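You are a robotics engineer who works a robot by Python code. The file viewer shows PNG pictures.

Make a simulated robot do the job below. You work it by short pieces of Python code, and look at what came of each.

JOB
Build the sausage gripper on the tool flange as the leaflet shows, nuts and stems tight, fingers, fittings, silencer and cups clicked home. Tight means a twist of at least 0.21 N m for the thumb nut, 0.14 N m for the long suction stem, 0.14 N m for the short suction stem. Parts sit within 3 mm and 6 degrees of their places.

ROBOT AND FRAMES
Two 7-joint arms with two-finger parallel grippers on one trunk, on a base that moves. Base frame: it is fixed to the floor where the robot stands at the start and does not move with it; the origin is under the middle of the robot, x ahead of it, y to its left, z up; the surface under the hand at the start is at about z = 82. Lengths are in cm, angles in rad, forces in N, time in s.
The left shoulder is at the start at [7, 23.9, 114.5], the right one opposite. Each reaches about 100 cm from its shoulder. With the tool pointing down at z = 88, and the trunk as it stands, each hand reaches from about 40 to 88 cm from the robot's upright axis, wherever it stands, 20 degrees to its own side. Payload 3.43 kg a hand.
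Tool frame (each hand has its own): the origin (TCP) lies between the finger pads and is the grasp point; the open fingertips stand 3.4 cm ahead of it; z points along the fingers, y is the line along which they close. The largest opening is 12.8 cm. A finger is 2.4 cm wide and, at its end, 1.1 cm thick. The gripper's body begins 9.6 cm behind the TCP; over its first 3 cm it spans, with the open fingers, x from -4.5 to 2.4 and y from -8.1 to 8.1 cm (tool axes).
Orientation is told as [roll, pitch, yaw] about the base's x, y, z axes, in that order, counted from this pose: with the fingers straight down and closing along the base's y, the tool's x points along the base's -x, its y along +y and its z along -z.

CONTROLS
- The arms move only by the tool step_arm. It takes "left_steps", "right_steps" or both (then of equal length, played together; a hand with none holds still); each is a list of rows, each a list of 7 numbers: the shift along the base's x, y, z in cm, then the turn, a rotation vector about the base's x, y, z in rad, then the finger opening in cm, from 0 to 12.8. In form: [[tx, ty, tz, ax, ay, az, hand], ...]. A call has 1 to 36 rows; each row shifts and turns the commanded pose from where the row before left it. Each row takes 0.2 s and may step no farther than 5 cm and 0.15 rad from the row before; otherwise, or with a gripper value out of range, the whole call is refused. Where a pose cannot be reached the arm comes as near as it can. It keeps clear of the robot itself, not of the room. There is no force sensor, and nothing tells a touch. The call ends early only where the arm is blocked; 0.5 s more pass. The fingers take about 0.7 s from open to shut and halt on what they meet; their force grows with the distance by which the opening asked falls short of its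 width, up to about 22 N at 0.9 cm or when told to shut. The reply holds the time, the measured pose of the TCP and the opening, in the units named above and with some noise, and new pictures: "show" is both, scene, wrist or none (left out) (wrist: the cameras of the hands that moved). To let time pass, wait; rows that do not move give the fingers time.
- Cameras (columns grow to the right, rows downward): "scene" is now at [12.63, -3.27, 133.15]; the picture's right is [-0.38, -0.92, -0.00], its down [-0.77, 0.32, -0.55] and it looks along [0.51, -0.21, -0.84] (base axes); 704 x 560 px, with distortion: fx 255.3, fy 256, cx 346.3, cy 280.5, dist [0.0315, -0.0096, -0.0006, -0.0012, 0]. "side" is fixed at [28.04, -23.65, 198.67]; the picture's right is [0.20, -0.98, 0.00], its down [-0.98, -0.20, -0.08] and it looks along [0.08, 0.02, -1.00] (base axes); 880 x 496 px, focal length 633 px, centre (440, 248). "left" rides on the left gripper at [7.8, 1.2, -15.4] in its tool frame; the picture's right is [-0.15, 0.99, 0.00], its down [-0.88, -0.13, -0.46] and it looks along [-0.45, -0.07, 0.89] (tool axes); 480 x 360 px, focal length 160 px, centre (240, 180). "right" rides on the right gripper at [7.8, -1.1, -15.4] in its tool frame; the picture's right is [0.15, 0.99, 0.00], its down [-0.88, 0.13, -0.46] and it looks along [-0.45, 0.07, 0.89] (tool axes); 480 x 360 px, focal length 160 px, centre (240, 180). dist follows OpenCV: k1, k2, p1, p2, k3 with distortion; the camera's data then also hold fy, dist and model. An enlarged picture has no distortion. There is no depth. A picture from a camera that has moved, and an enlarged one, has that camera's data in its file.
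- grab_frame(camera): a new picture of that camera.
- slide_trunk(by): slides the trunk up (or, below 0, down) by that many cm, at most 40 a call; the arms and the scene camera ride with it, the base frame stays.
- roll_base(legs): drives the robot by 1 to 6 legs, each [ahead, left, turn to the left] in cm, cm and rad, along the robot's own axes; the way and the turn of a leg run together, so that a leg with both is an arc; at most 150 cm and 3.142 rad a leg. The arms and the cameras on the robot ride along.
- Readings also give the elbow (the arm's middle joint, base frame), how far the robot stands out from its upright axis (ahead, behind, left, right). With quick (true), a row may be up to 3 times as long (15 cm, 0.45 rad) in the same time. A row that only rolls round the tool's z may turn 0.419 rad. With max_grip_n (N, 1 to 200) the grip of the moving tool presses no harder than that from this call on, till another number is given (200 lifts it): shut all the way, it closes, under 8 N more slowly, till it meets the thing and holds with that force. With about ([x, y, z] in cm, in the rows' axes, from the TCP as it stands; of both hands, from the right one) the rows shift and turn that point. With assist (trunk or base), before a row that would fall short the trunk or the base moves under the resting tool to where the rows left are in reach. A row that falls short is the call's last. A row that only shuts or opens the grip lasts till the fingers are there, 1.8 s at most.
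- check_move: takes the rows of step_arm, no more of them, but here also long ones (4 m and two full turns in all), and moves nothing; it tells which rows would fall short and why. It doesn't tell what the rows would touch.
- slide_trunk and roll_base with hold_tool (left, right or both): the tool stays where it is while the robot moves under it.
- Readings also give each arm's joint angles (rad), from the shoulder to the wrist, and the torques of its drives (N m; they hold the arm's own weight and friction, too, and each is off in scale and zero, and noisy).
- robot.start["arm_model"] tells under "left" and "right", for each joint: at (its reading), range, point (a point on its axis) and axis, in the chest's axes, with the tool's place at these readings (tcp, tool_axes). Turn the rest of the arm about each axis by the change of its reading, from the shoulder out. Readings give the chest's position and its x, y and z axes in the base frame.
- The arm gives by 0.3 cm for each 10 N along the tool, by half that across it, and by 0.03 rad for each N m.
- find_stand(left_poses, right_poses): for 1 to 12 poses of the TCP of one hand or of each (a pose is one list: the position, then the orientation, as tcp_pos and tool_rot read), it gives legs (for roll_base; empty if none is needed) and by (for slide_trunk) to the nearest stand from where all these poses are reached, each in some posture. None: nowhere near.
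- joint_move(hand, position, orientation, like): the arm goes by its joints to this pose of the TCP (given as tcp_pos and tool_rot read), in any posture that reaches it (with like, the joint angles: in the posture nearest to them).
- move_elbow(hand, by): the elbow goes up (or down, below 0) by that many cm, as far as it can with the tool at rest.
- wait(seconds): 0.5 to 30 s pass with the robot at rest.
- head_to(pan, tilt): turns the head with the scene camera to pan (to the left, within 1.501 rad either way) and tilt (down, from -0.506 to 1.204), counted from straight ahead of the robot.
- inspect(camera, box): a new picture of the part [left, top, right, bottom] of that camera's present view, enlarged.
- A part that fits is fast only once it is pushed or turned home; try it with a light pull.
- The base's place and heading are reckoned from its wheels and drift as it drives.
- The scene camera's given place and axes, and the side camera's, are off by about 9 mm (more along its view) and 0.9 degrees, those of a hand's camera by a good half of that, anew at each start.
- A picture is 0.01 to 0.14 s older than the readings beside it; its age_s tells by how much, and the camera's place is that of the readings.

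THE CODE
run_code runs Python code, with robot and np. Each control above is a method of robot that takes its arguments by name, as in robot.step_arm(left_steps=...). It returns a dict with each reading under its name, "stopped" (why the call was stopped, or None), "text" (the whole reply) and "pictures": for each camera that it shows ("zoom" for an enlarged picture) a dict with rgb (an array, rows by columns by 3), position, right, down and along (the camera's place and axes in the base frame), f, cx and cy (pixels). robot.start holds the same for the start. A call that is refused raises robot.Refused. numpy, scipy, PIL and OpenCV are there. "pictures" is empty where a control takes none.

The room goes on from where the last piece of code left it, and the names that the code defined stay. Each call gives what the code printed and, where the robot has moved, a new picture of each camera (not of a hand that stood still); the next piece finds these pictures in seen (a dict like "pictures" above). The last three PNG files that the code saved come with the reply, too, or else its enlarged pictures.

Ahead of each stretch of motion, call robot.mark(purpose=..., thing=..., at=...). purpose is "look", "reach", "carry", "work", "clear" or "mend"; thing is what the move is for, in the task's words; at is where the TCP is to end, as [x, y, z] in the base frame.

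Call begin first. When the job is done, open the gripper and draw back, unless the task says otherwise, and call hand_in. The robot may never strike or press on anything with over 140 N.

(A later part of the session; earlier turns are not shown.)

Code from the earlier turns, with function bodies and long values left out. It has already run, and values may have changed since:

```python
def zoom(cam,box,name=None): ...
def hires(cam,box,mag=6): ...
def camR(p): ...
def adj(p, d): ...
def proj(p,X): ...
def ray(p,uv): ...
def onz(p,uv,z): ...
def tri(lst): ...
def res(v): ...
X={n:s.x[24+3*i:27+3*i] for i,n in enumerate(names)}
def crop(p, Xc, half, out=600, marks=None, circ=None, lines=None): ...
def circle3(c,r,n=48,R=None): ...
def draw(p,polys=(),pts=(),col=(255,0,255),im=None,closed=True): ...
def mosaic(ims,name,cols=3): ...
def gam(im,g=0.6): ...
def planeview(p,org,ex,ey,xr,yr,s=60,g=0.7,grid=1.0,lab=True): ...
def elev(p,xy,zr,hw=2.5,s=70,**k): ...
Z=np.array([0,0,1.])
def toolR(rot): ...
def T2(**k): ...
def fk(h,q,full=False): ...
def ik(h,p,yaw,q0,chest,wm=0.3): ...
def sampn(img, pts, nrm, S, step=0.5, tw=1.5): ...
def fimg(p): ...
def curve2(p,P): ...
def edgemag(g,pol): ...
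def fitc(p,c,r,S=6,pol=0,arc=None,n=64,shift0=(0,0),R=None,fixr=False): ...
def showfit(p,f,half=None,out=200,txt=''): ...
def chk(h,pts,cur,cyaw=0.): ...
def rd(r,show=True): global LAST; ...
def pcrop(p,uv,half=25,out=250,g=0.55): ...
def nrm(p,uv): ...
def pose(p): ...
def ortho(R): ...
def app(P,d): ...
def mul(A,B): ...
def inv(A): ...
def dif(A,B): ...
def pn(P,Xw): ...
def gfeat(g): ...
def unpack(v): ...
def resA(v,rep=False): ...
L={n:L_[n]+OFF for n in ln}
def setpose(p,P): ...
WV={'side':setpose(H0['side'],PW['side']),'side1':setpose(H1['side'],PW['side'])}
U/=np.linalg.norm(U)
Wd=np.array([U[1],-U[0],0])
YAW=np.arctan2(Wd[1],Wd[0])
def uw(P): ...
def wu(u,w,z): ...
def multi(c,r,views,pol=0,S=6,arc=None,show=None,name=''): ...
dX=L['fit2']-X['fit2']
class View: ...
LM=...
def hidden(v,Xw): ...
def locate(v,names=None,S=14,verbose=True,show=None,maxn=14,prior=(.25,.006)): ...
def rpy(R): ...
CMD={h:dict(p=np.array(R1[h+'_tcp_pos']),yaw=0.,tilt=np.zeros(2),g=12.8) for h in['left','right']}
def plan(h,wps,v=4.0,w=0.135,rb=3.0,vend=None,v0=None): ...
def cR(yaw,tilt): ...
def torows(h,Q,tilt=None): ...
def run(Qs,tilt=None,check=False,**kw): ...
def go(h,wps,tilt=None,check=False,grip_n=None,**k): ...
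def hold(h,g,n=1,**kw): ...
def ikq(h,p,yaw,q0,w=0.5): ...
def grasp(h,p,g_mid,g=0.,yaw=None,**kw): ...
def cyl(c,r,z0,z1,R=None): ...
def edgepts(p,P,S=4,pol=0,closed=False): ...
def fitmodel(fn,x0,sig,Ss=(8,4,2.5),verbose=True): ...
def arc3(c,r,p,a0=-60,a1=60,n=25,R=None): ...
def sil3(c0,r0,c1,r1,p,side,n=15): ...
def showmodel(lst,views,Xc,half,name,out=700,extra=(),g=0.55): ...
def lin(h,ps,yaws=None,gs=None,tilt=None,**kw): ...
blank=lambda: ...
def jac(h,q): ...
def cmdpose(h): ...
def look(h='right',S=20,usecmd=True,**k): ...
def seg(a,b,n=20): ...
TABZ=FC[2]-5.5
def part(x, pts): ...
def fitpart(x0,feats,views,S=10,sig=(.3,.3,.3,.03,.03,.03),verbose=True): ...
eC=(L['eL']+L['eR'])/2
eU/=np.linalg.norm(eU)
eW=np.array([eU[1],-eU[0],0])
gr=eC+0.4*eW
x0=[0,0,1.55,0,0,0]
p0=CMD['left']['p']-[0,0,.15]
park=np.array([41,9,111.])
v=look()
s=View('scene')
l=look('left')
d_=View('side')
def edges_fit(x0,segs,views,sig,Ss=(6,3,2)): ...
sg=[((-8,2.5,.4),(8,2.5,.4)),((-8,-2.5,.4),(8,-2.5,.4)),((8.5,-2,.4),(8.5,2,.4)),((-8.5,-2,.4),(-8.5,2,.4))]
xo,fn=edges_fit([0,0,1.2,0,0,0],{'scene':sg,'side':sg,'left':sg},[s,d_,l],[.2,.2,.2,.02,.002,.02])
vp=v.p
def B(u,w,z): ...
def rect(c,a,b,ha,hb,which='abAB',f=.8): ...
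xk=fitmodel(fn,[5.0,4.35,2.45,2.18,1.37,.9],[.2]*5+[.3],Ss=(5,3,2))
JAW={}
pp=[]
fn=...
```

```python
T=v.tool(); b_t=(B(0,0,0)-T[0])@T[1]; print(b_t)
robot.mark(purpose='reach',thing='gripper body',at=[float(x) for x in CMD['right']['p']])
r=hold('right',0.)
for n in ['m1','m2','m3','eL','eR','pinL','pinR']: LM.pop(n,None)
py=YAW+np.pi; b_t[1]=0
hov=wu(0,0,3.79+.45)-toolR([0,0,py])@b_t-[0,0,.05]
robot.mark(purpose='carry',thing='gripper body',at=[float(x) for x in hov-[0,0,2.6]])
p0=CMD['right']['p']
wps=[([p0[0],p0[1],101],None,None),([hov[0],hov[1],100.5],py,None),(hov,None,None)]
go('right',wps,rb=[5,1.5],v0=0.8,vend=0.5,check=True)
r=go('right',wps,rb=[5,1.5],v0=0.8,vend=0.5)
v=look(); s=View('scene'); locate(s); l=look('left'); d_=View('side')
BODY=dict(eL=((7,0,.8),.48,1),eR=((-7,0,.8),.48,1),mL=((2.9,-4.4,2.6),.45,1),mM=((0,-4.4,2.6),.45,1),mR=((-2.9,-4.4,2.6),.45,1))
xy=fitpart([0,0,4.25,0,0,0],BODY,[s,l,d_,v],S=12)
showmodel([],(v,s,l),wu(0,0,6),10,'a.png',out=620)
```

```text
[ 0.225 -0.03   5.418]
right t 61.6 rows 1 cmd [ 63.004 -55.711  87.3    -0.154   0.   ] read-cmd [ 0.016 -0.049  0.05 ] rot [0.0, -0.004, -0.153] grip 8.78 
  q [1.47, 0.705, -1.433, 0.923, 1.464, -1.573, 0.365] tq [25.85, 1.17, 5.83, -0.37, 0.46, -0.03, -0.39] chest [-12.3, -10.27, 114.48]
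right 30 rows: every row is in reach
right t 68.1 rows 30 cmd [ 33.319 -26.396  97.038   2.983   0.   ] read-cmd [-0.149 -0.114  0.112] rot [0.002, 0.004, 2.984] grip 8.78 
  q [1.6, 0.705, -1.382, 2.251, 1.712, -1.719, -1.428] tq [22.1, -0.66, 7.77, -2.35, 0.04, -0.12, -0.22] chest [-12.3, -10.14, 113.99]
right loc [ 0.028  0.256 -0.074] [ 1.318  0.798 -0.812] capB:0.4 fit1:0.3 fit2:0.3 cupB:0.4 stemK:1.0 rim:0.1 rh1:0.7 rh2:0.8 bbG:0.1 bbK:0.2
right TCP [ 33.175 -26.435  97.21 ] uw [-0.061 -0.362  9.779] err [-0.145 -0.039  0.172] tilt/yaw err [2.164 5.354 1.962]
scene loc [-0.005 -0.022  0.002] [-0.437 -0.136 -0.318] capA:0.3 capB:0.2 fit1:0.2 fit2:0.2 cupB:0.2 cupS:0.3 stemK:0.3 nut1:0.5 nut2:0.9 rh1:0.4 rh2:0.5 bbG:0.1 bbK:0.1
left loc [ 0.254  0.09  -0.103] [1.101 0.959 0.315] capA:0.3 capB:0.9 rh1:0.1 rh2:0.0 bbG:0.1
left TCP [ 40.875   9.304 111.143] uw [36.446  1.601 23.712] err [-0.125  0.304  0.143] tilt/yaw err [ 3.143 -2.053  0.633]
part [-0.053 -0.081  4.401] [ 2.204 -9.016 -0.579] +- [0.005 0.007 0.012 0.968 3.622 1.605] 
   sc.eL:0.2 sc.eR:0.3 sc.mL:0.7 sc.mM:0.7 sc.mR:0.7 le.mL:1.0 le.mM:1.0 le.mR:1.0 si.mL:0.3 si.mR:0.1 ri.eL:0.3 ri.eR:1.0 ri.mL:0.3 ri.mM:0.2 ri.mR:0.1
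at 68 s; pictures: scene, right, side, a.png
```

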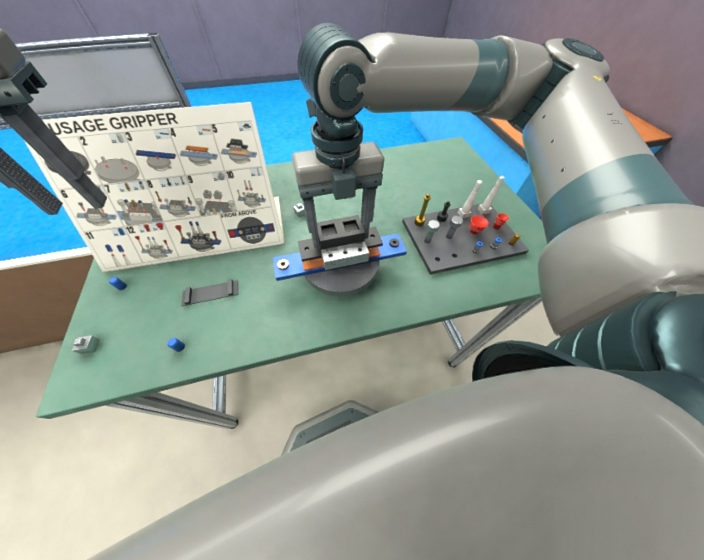

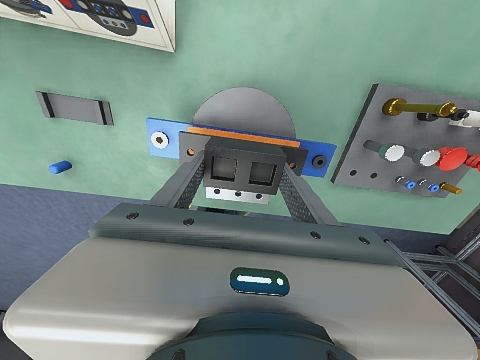

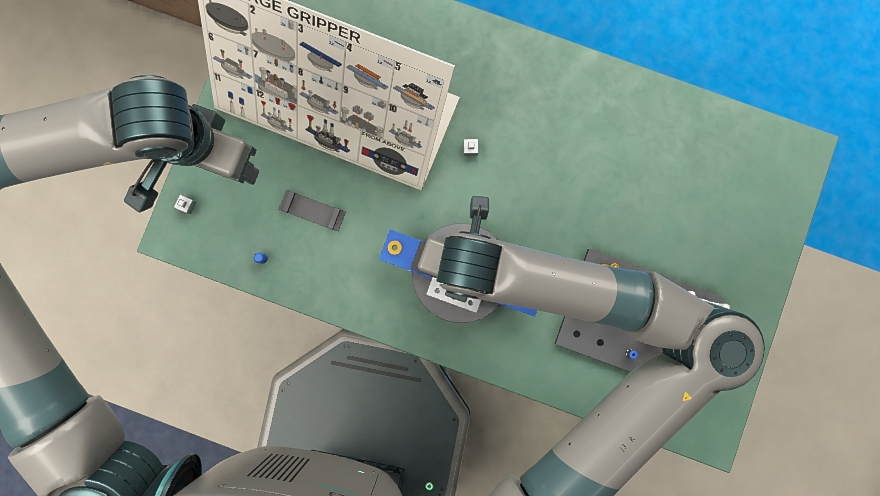

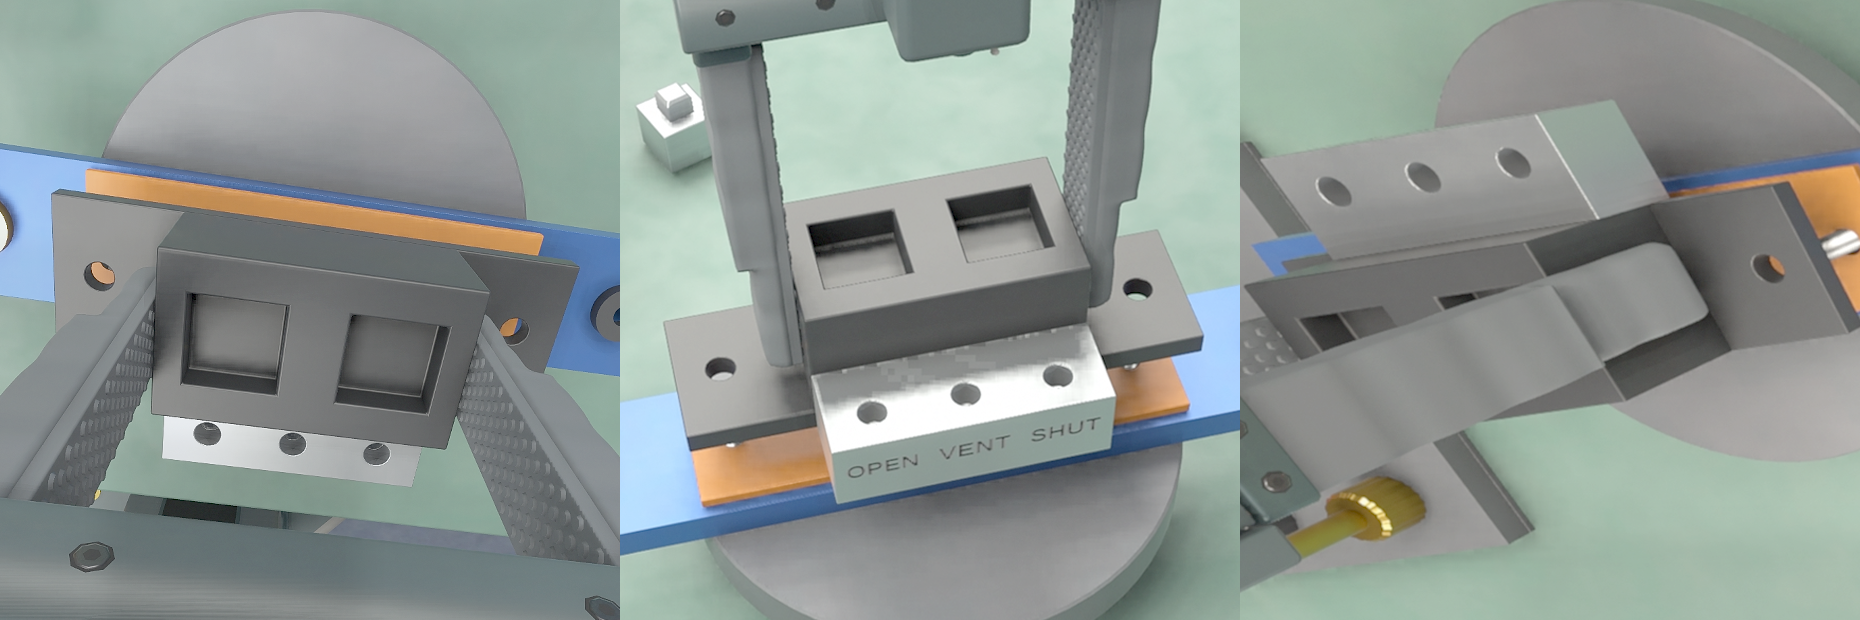

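```python
p0=CMD['right']['p']+0.04*U+0.07*Wd; y=CMD['right']['yaw']-.002
r=lin('right',[p0-[0,0,z] for z in (.3,.6,.9,1.3)],yaws=[y]*4)
s=View('scene'); locate(s,verbose=False); d_=View('side')
xy=fitpart([0,0,3.1,0,0,0],BODY,[s,d_],sig=(.3,.3,.3,.03,.01,.03)); blank()
if abs(xy[2]-3.1)<.2 and abs(xy[5])<.015:
    p0=CMD['right']['p']-xy[0]*U*.5-xy[1]*Wd*.5
    r=lin('right',[p0-[0,0,z] for z in (.6,1.1,xy[2]-1.6+0.05)])
    s=View('scene'); locate(s,verbose=False); l=look('left'); d_=View('side'); v=look()
    xy=fitpart([0,0,1.6,0,0,0],BODY,[s,l,d_,v])
    showmodel([],(s,l),wu(0,0,3),11,'a.png',out=620)
```

```text
right t 69.3 rows 4 cmd [ 33.395 -26.368  95.738   2.981   0.   ] read-cmd [-0.095  0.028  0.092] rot [0.004, 0.004, 2.983] grip 8.78 
  q [1.576, 0.705, -1.396, 2.25, 1.681, -1.709, -1.431] tq [22.32, -1.41, 7.89, -2.6, -0.03, -0.15, -0.26] chest [-12.31, -10.14, 113.99]
part [0.003 0.083 3.079] [ 0.263 -3.909 -2.154] +- [0.009 0.011 0.014 1.386 2.904 2.059] 
   sc.eL:0.0 sc.eR:0.0 sc.mL:0.0 sc.mM:0.0 sc.mR:0.1 si.mL:0.2 si.mR:0.1
right t 70.1 rows 3 cmd [ 33.354 -26.363  94.209   2.981   0.   ] read-cmd [ 0.006 -0.037  0.261] rot [0.0, 0.004, 2.984] grip 8.78 
  q [1.55, 0.707, -1.41, 2.257, 1.646, -1.696, -1.433] tq [21.26, -0.46, 7.5, -1.67, 0.29, -0.03, -0.33] chest [-12.31, -10.14, 113.99]
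left loc [ 0.277  0.104 -0.095] [1.607 0.89  0.126] stL:0.1 capA:0.3 capB:0.9 rh1:0.1 rh2:0.1 bbG:0.1
left TCP [ 40.889   9.322 111.138] uw [36.466  1.613 23.708] err [-0.111  0.322  0.138] tilt/yaw err [ 3.069 -1.531  0.768]
right loc [-0.039  0.147 -0.238] [-0.036  2.736  1.336] stL:0.2 stR:0.1 capB:0.6 fit1:0.3 fit2:0.3 rim:0.8 rh1:0.8 rh2:0.9 bbG:0.1 bbK:0.2
right TCP [ 33.359 -26.373  94.49 ] uw [ 0.03  -0.19   7.059] err [ 0.005 -0.01   0.28 ] tilt/yaw err [3.021 4.384 2.925]
part [0.033 0.049 1.624] [ 0.9    2.322 -1.481] +- [ 0.01   0.07   0.118  1.8   26.842  2.644] 
   sc.mL:0.0 sc.mM:0.1 sc.mR:0.1 le.mL:0.2 le.mM:0.2 le.mR:0.3 si.mL:0.4 si.mR:0.4 ri.mL:0.3 ri.mM:0.1 ri.mR:0.2
at 70 s; pictures: scene, right, side, a.png
```

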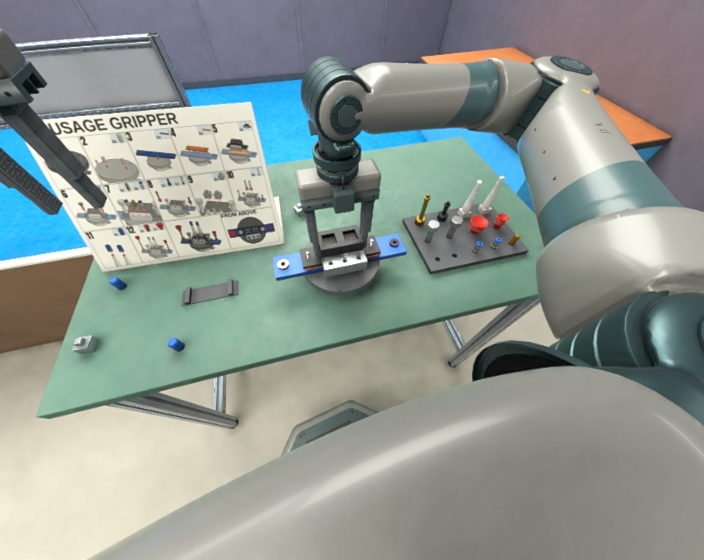

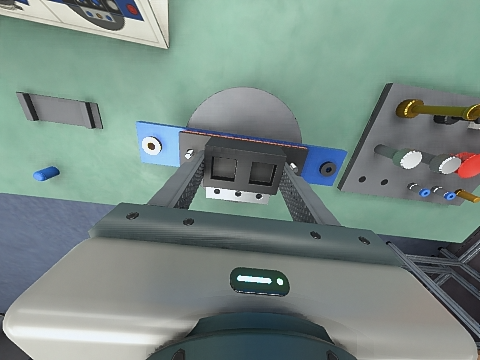

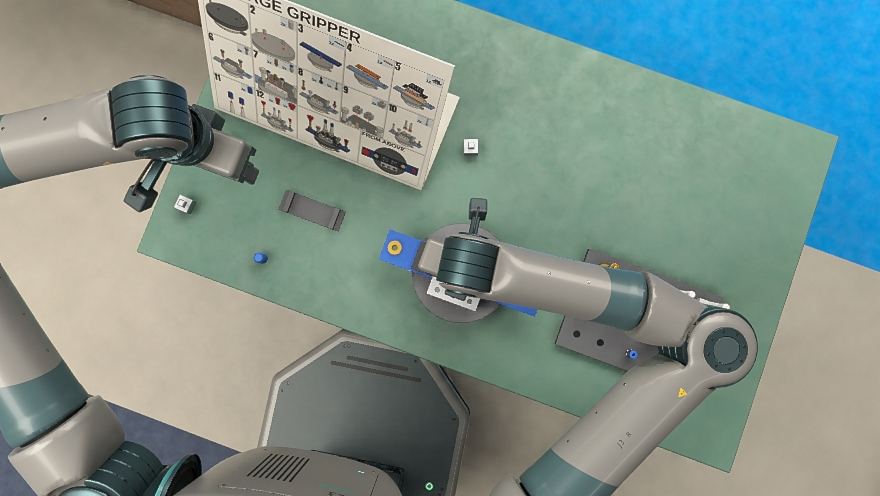

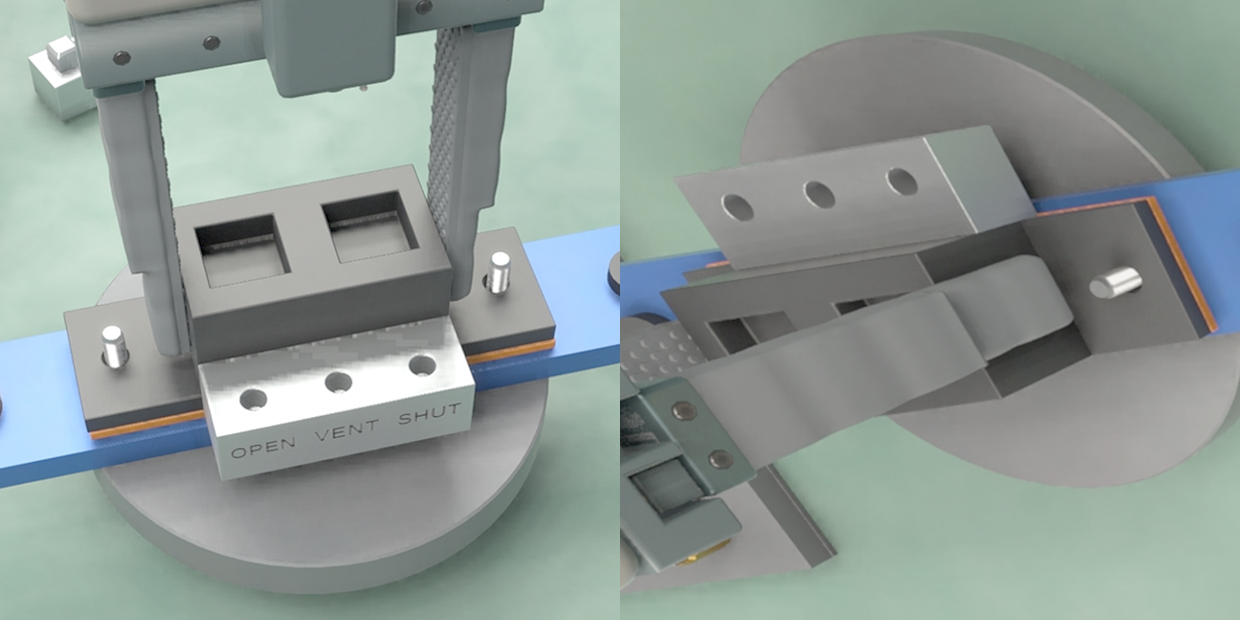

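```python
p0=CMD['right']['p']
robot.mark(purpose='clear',thing='gripper body',at=[float(x) for x in p0+[0,0,5]])
r=hold('right',9.9)
NUTTOP=1.88
g=wu(-23.5,3,NUTTOP-1.35+3.4)
robot.mark(purpose='reach',thing='thumb nut 1',at=[float(x) for x in g])
e=np.array([-.05,0,.1])
wps=[([p0[0],p0[1],101],None,9.9),(np.r_[g[:2]-e[:2],98.5],None,4.4),(g-e,None,None)]
go('right',wps,rb=[1.5,3],vend=0.5,check=True)
r=go('right',wps,rb=[1.5,3],vend=0.5,tilt=(-.004,-.007))
s=View('scene'); locate(s,verbose=False); l=look('left'); d_=View('side')
sg=[((4.37*a,-2.2,5),(4.37*a,2.2,5)) for a in(1,-1)]+[((-4,2.47*a,5),(4,2.47*a,5)) for a in (1,-1)]
xbody=fitpart([0,0,1.6,0,0,0],BODY,[s,l,d_],sig=(.3,.3,.3,.03,.001,.001))
for n in ['mL','mM','mR']: LM[n]=(part(xbody,BODY[n][0])[0],.45,1,.5)
v=look(); print('to goal',g-v.tool()[0])
showmodel([],(v,s),wu(-23.5,3,0),4.5,'a.png',out=620)
```

```text
right t 70.7 rows 1 cmd [ 33.354 -26.363  94.209   2.981   9.9  ] read-cmd [-0.124  0.003  0.191] rot [0.0, 0.002, 2.984] grip 9.9 
  q [1.546, 0.709, -1.41, 2.257, 1.641, -1.695, -1.436] tq [19.98, -0.45, 5.86, -1.71, 0.01, -0.2, -0.24] chest [-12.24, -10.24, 114.11]
right 13 rows: every row is in reach
right t 74.6 rows 13 cmd [ 32.846 -50.111  91.261   2.981   4.4  ] read-cmd [-0.136 -0.009 -0.031] rot [0.0, 0.002, 2.985] grip 4.45 
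  q [1.429, 1.29, -1.381, 2.201, 1.566, -1.634, -2.079] tq [14.17, 1.03, 6.67, -1.39, 0.18, -0.24, -0.19] chest [-12.35, -10.41, 114.4]
left loc [ 0.208  0.163 -0.087] [ 3.039 -0.319 -0.689] stL:0.2 capA:0.9 capB:0.5 rh1:0.2 rh2:0.1 bbG:0.0 bbK:0.4
left TCP [ 40.895   9.226 111.147] uw [36.372  1.634 23.717] err [-0.105  0.226  0.147] tilt/yaw err [3.839 0.093 0.941]
part [0.053 0.077 1.568] [ 1.482  0.033 -0.04 ] +- [0.007 0.005 0.01  1.251 0.993 0.958] 
   sc.mL:0.4 sc.mM:0.3 sc.mR:0.4 le.mL:0.3 le.mM:0.3 le.mR:0.3 si.eL:0.1 si.mL:0.2 si.mM:0.1 si.mR:0.1
right loc [ 0.013  0.056 -0.027] [ 1.153 -0.115  0.41 ] stR:0.1 fit2:0.2 cupB:0.1 cupS:0.3 stemK:0.9 rh1:0.6 bbK:0.2 mR:0.3
right TCP [ 32.856 -50.122  91.302] uw [-23.502   3.061   3.871] err [ 0.01  -0.011  0.041] tilt/yaw err [-0.078  3.152  3.457]
to goal [-0.06   0.011  0.059]
at 75 s; pictures: scene, right, side, a.png
```

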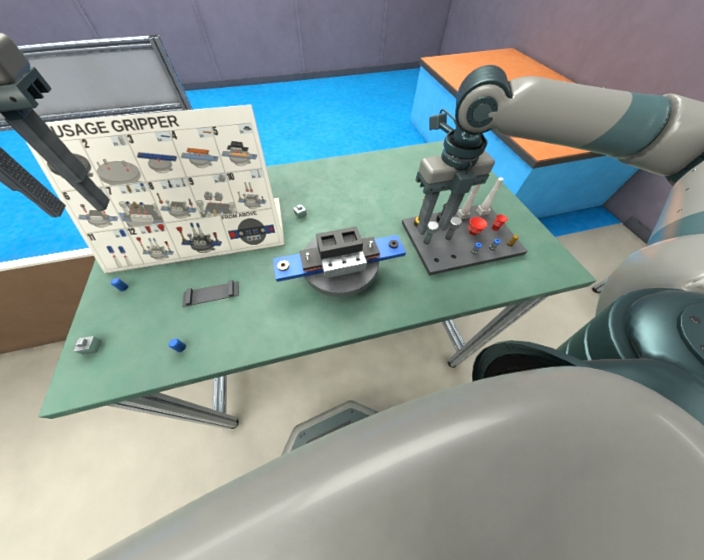

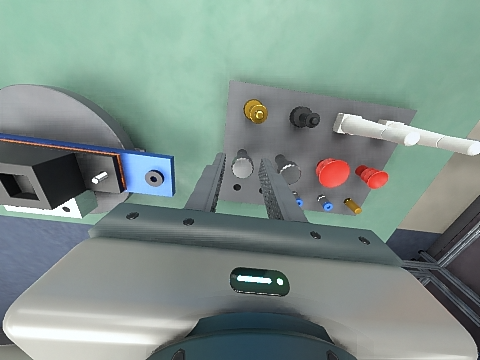

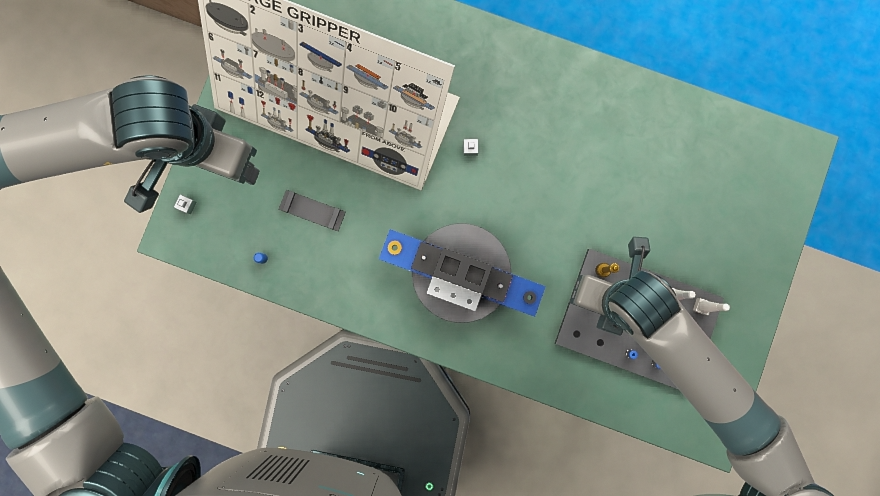

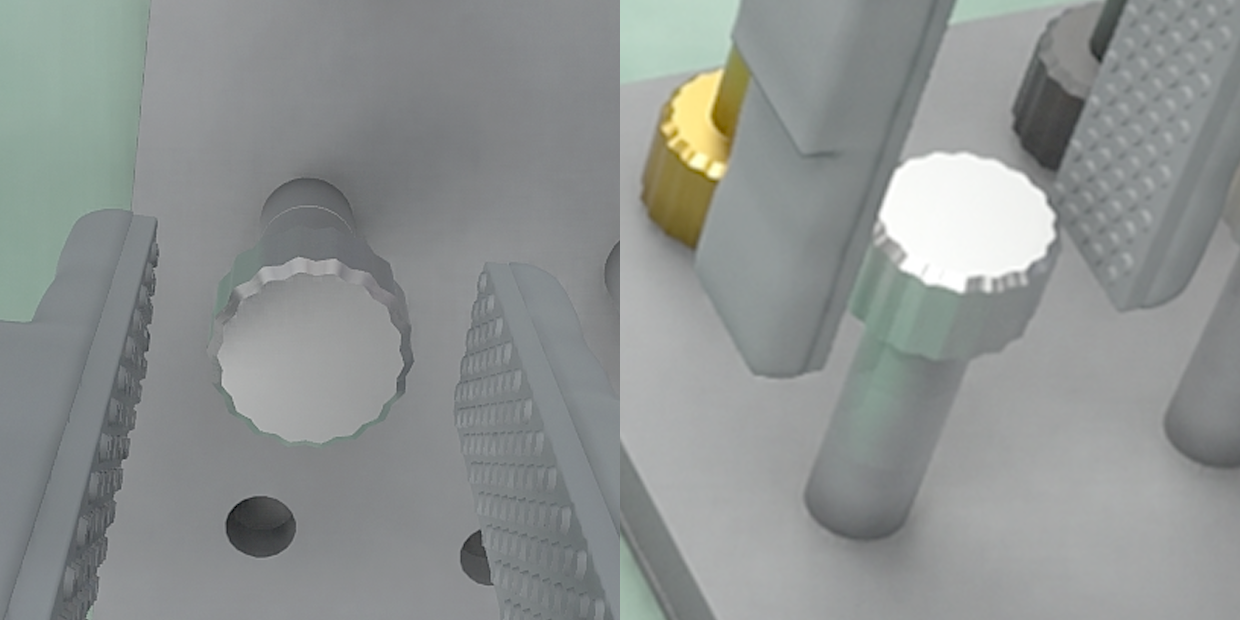

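```python
T=v.tool(); n_t=(wu(-23.5,3,-4.1)-T[0])@T[1]; print(n_t)
r=hold('right',0.)
LM.pop('nut1')
py=4.3; st=wu(7,0,3.79)
hov=st+[0,0,.45]-toolR([0,0,py])@n_t-[0,0,.1]
robot.mark(purpose='carry',thing='thumb nut 1',at=[float(x) for x in hov-[0,0,.8]])
p0=CMD['right']['p']
wps=[([p0[0],p0[1],103.2],None,None),([hov[0],hov[1],103.2],py,None),(hov,None,None)]
go('right',wps,rb=[4,1.5],v0=0.7,vend=0.5,check=True)
r=go('right',wps,rb=[4,1.5],v0=0.7,vend=0.5)
v=look(); s=View('scene'); locate(s); l=look('left'); T=v.tool()
nb=T[0]+T[1]@n_t; print(uw(nb))
for x_ in (v,s,l): x_.around(nb+[0,0,2],4)
vp,sp,lp=v.p,s.p,l.p
def nutfn(x,ps):
    b=wu(*x[:3]); ax=Z+x[3]*U+x[4]*Wd; o=[]
    for p in ps:
        o+=[(p,arc3(b,.8,p,-70,70))]+[(p,sil3(b+.2*ax,.8,b+3.0*ax,.8,p,sd)) for sd in(1,-1)]
    return o
fn=lambda x:nutfn(x,(sp,lp))
x=fitmodel(fn,[*uw(nb),0,0],[.2,.2,.2,.03,.03],Ss=(6,3,2))
showmodel(nutfn(x,(vp,sp,lp)),(v,s,l),nb+[0,0,1.5],4,'a.png',out=620,extra=[circle3(st,.3)])
```

```text
[-0.087 -0.001  7.971]
right t 75.2 rows 1 cmd [ 32.846 -50.111  91.261   2.981   0.   ] read-cmd [-0.016  0.001  0.169] rot [0.0, 0.0, 2.985] grip 2.69 
  q [1.429, 1.288, -1.381, 2.199, 1.569, -1.634, -2.08] tq [13.32, 2.2, 6.36, -1.59, 0.13, -0.18, -0.28] chest [-12.35, -10.41, 114.4]
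right 17 rows: every row is in reach
right t 79.9 rows 17 cmd [ 34.682 -19.441  99.542   4.3     0.   ] read-cmd [-0.182 -0.119  0.148] rot [0.007, -0.006, -1.987] grip 2.69 
  q [1.623, 0.515, -1.358, 2.135, 1.731, -1.754, -2.662] tq [22.02, -0.73, 6.9, -2.09, 0.08, -0.09, -0.23] chest [-12.32, -10.08, 114.33]
right loc [-0.073  0.032 -0.076] [-0.817  0.304 -2.21 ] rim:0.0 bbG:0.0
right TCP [ 34.644 -19.428  99.63 ] uw [ 7.09  -0.017 12.199] err [-0.038  0.013  0.088] tilt/yaw err [ 6.376 -6.916 -1.71 ]
scene loc [-0.026  0.053  0.004] [ 0.736 -0.009 -0.38 ] stR:0.1 capA:0.2 capB:0.5 fit1:0.1 fit2:0.2 cupB:0.3 cupS:0.4 stemK:0.1 nut2:0.8 rh1:0.5 rh2:0.6 bbG:0.1 bbK:0.2 mL:0.1 mM:0.1 mR:0.1
left loc [ 0.333  0.142 -0.092] [ 3.287  0.544 -0.324] capA:0.6 capB:0.6 rh1:0.1 rh2:0.0 bbG:0.1 mL:0.1 mM:0.1 mR:0.1
left TCP [ 40.912   9.368 111.139] uw [36.514  1.628 23.708] err [-0.088  0.368  0.139] tilt/yaw err [2.799 0.206 1.009]
[ 6.941 -0.005  4.229]
fit [ 6.887  0.027  4.165  0.012 -0.011] +- [0.007 0.007 0.011 0.005 0.005] med res [0.26, 0.13, 0.54, 0.17, 0.68, 0.38]
at 80 s; pictures: scene, right, side, a.png
```

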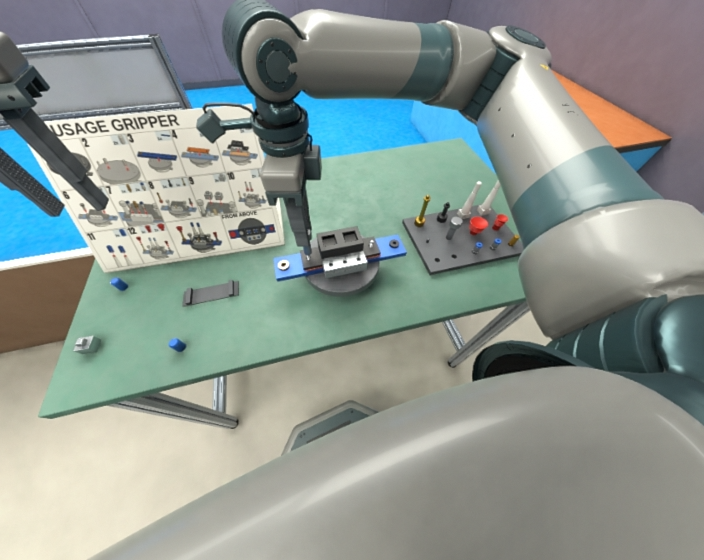

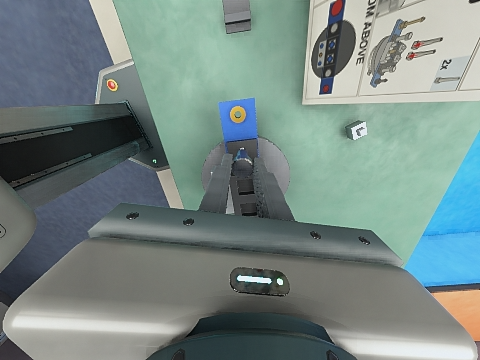

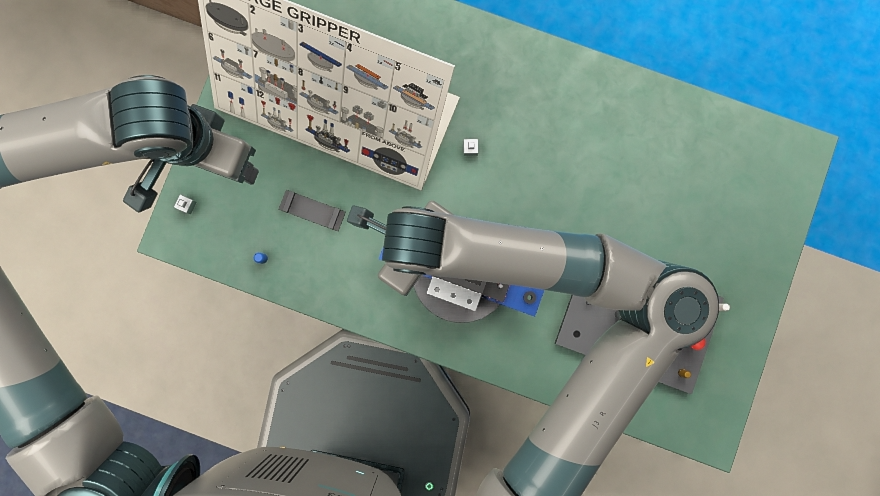

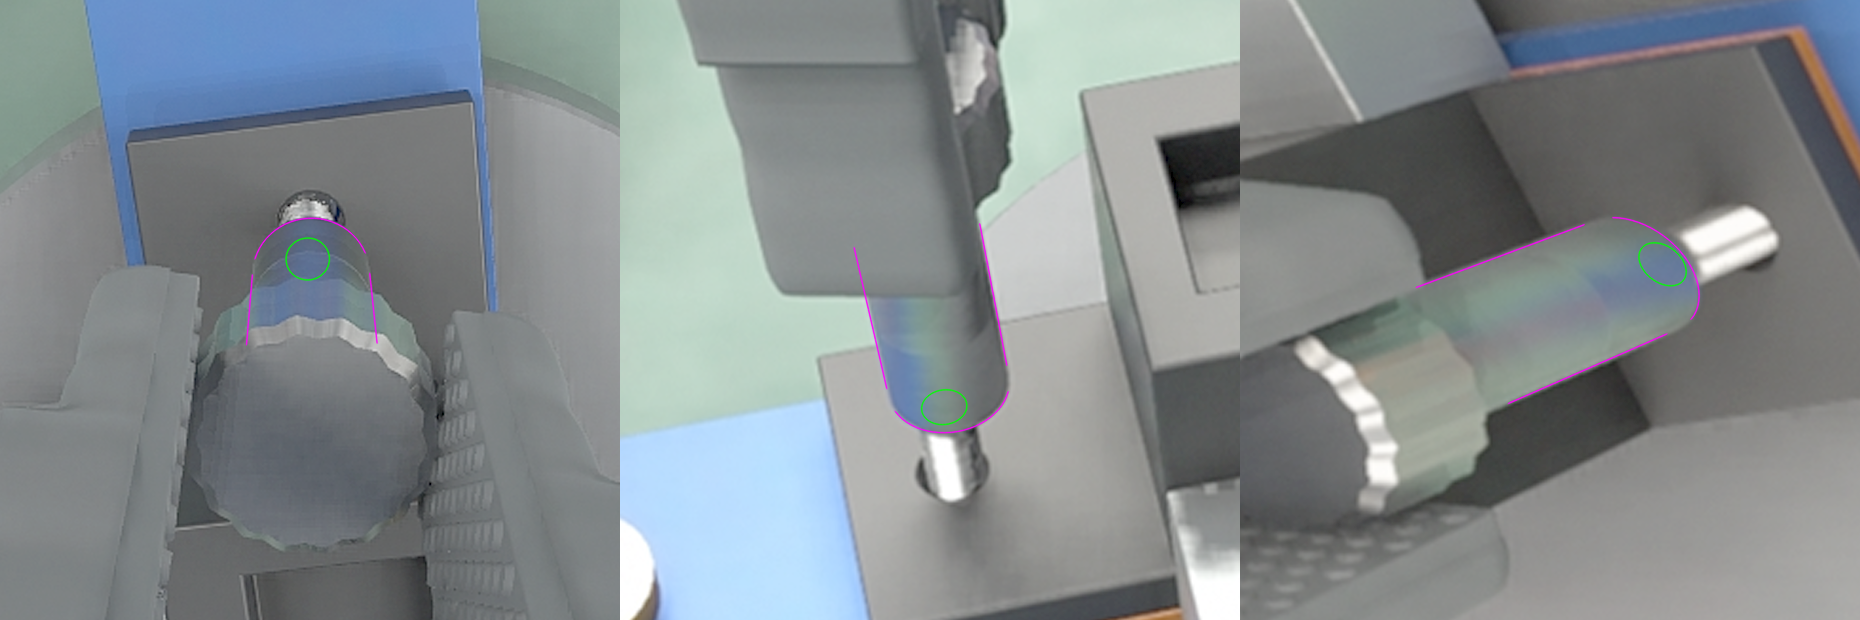

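```python
p0=CMD['right']['p']+0.11*U-0.03*Wd
r=lin('right',[p0-[0,0,z] for z in (.15,.35,.6,.85)])
def nutlook(x0,show=True,wrist=True):
    global v,s,l
    if wrist: v=look()
    s=View('scene'); locate(s,verbose=False); l=View('left'); l.P=LEFTP; locate(l,verbose=False,S=10); nb=wu(*x0[:3])
    for x_ in (s,l): x_.around(nb+[0,0,2],4)
    ps=(s.p,l.p) if x0[0]>0 else (s.p,)
    x=fitmodel(lambda x:nutfn(x,ps),x0,[.2,.2,.3,.03,.03],Ss=(6,3,2))
    if show: showmodel(nutfn(x,(v.p,s.p,l.p)),(v,s,l) if wrist else (s,l),nb+[0,0,1.5],4,'a.png',out=560)
    return x
LEFTP=l.P
x=nutlook([7,0,3.35,0,0])
```

```text
right t 81.0 rows 4 cmd [ 34.67  -19.327  98.692   4.3     0.   ] read-cmd [-0.04  -0.113 -0.012] rot [0.003, -0.005, -1.987] grip 2.69 
  q [1.627, 0.517, -1.382, 2.136, 1.723, -1.733, -2.663] tq [22.13, -0.68, 6.97, -2.06, 0.01, -0.14, -0.26] chest [-12.2, -10.04, 113.97]
right loc [-0.017  0.067 -0.018] [-1.15   1.243 -2.191] rim:0.0 bbG:0.0
right TCP [ 34.685 -19.395  98.747] uw [ 7.129  0.018 11.316] err [ 0.015 -0.067  0.055] tilt/yaw err [ 3.26  -6.123 -1.298]
fit [ 6.944  0.022  3.288  0.015 -0.006] +- [0.007 0.009 0.012 0.005 0.006] med res [0.1, 0.14, 0.43, 0.21, 0.58, 0.31]
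at 81 s; pictures: scene, right, side, a.png
```

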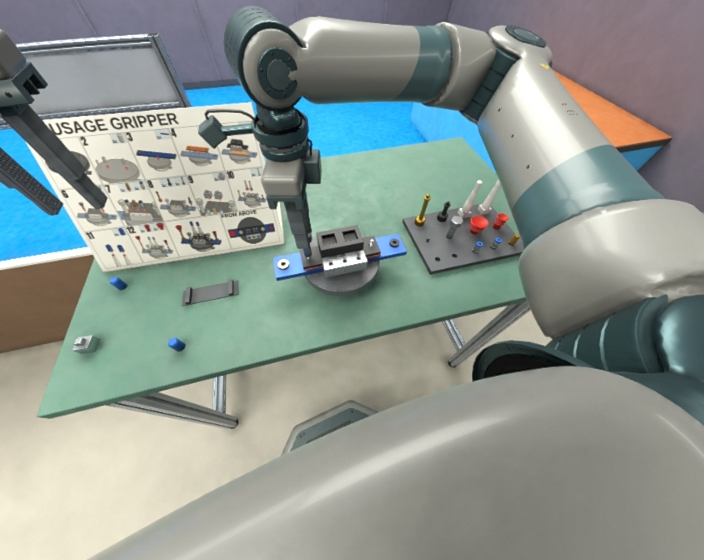

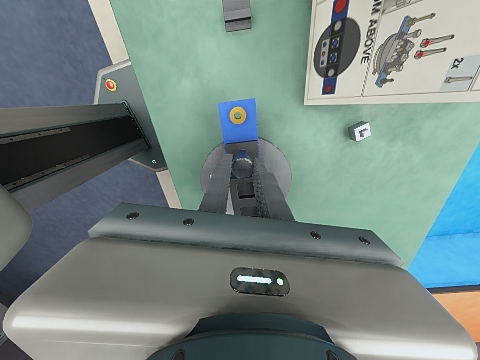

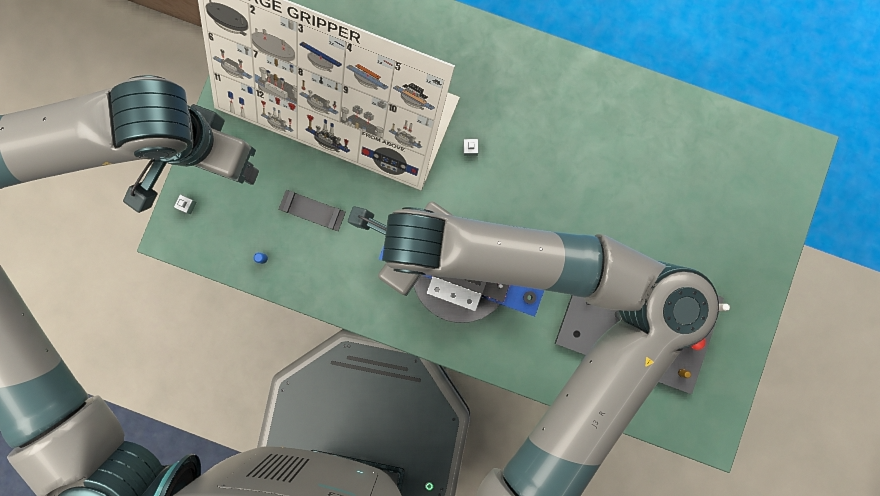

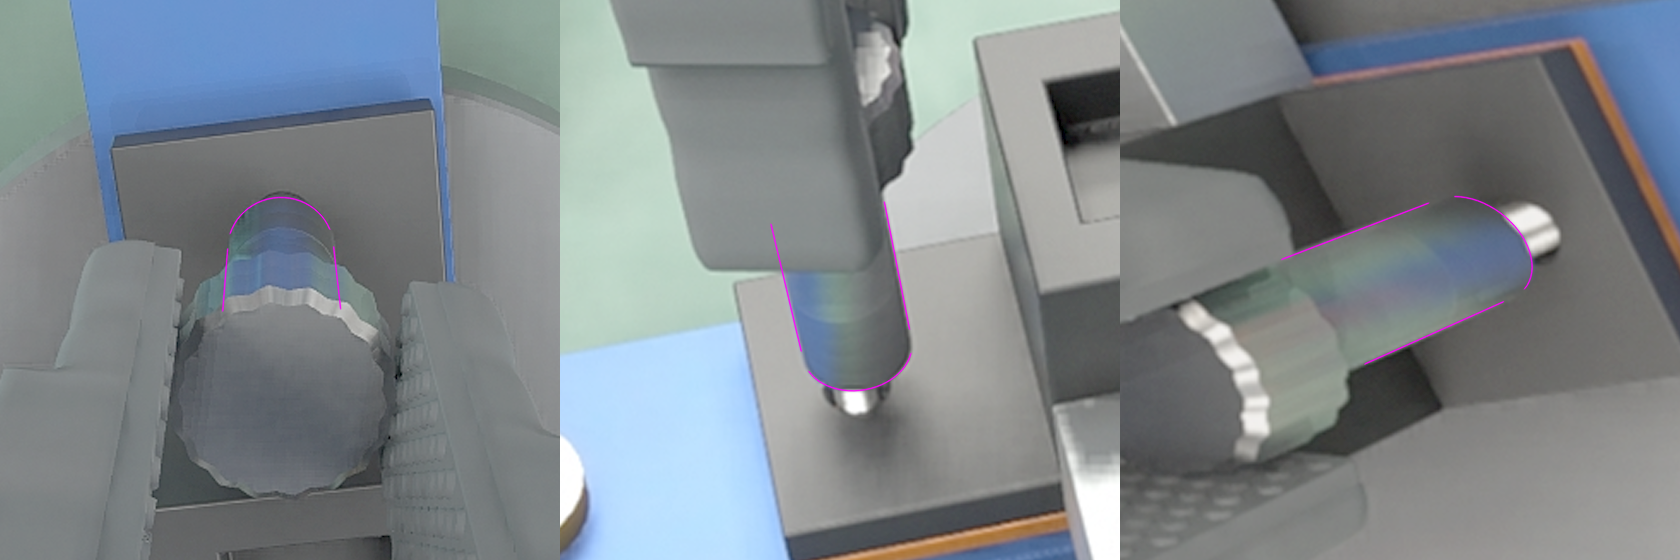

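```python
p0=CMD['right']['p']+0.02*U
r=lin('right',[p0-[0,0,z] for z in (.35,.7)])
x=nutlook([7,0,2.7,0,0])
```

```text
right t 81.8 rows 2 cmd [ 34.673 -19.308  97.992   4.3     0.   ] read-cmd [-0.053 -0.142  0.408] rot [0.003, -0.003, -1.987] grip 2.69 
  q [1.62, 0.518, -1.384, 2.136, 1.714, -1.731, -2.667] tq [19.14, -1.16, 4.45, -1.9, 0.37, -0.13, -0.27] chest [-12.29, -10.13, 114.14]
right too few landmarks ['bbG']
right TCP [ 34.703 -19.308  97.992] uw [ 7.218  0.023 10.561] err [ 0.03 -0.   -0.  ] tilt/yaw err [ 3.    -3.    -3.815]
fit [ 6.998 -0.002  2.898  0.004  0.005] +- [0.007 0.011 0.013 0.005 0.007] med res [0.32, 0.13, 0.36, 0.38, 0.7, 0.29]
at 82 s; pictures: scene, right, side, a.png
```

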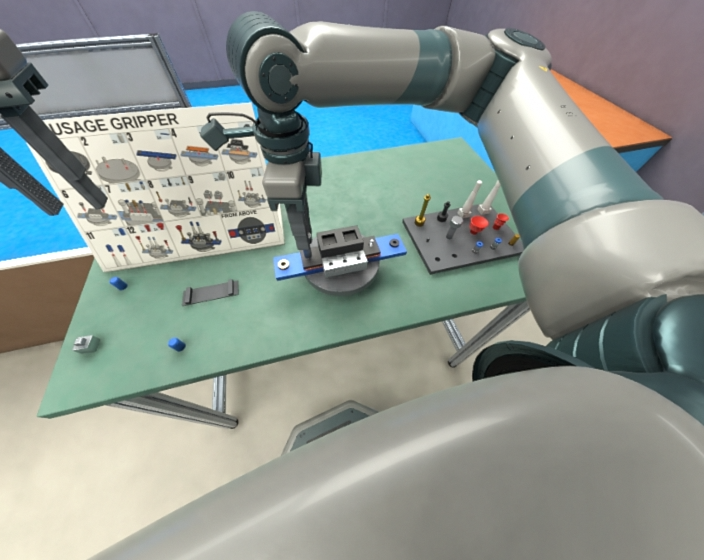

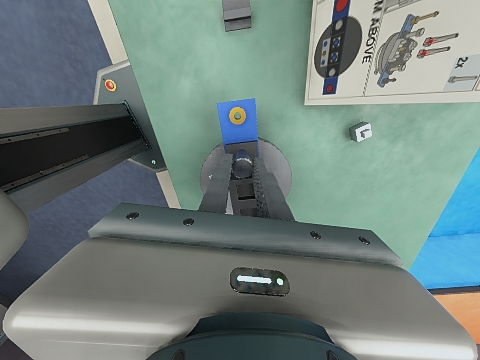

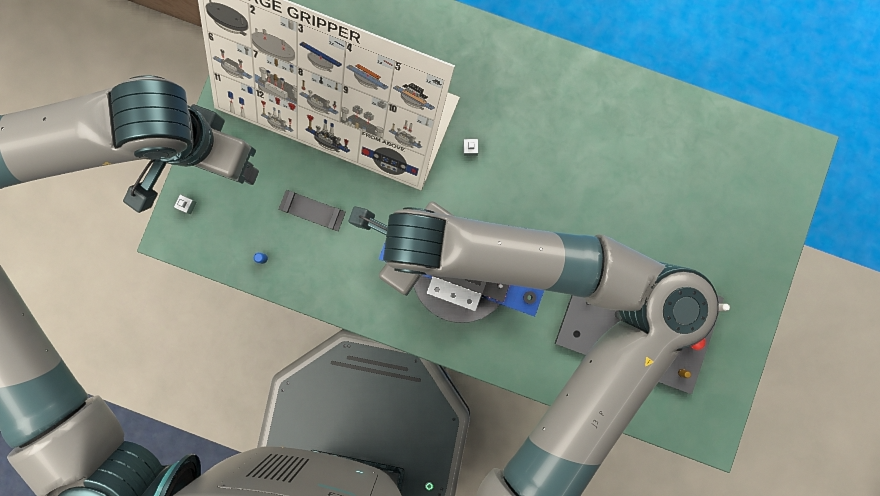

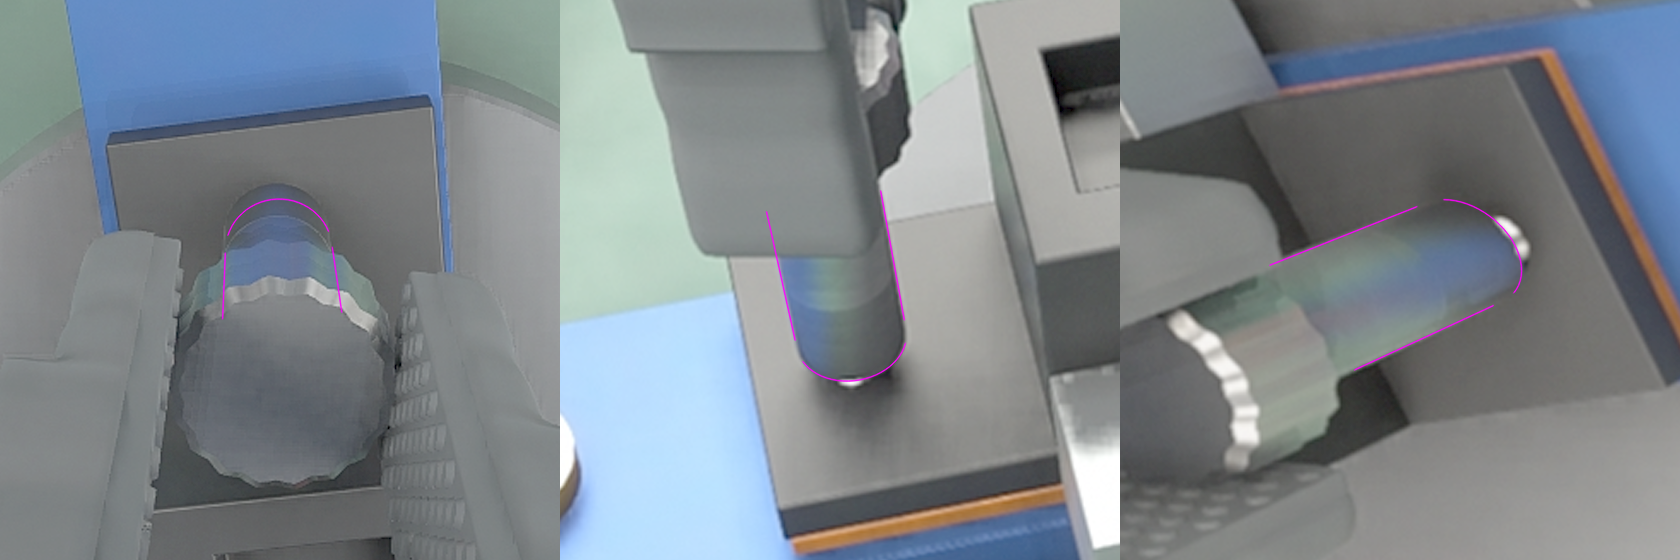

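```python
robot.mark(purpose='work',thing='thumb nut 1',at=[float(x) for x in CMD['right']['p']-[0,0,.2]])
def turn(h,axis,off,y1,dz=0.,step=0.38,blend=1.5,**kw):
    """roll the tool to yaw y1 about the vertical through axis (commanded xy); off: TCP offset along tool x"""
    c=CMD[h]; y0=c['yaw']; n=max(int(np.ceil(abs(y1-y0)/step)),1); ys=np.linspace(y0,y1,n+1)
    pos=lambda y: np.array([axis[0]-off*np.cos(y),axis[1]-off*np.sin(y)])
    e0=c['p'][:2]-pos(y0)
    ps=[np.r_[pos(y)+e0*max(0,1-abs(y-y0)/blend),c['p'][2]+dz*i/n] for i,y in enumerate(ys)]
    return lin(h,ps[1:],yaws=ys[1:],**kw)
axisL=wu(7,0,0)[:2]-[0.0,-.04]
try:
    r=turn('right',axisL,.1,4.3-np.pi)
except robot.Refused as ex:
    print('refused',ex)
else:
    x=nutlook([7,0,2.75,0,0])
```

```text
right t 84.1 rows 9 cmd [ 34.606 -19.571  97.992   1.158   0.   ] read-cmd [-0.096  0.011  0.368] rot [-0.006, -0.001, 1.163] grip 2.69 
  q [1.749, 0.538, -1.546, 2.149, 1.749, -1.585, 0.447] tq [21.24, -0.64, 5.17, -1.84, 0.55, -0.72, -0.21] chest [-12.35, -10.16, 114.17]
right loc [ 0.017  0.118 -0.316] [ 0.381  1.991 -5.62 ] stR:0.2 rim:0.0 bbG:0.0 mL:0.1 mM:0.2 mR:0.2
right TCP [ 34.573 -19.602  98.323] uw [ 6.907 -0.059 10.892] err [-0.033 -0.031  0.331] tilt/yaw err [-6.821 -0.671 10.502]
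fit [ 6.995 -0.008  2.847  0.008  0.006] +- [0.008 0.011 0.013 0.008 0.007] med res [0.18, 0.38, 0.42, 0.43, 0.59, 0.36]
at 84 s; pictures: scene, right, side, a.png
```

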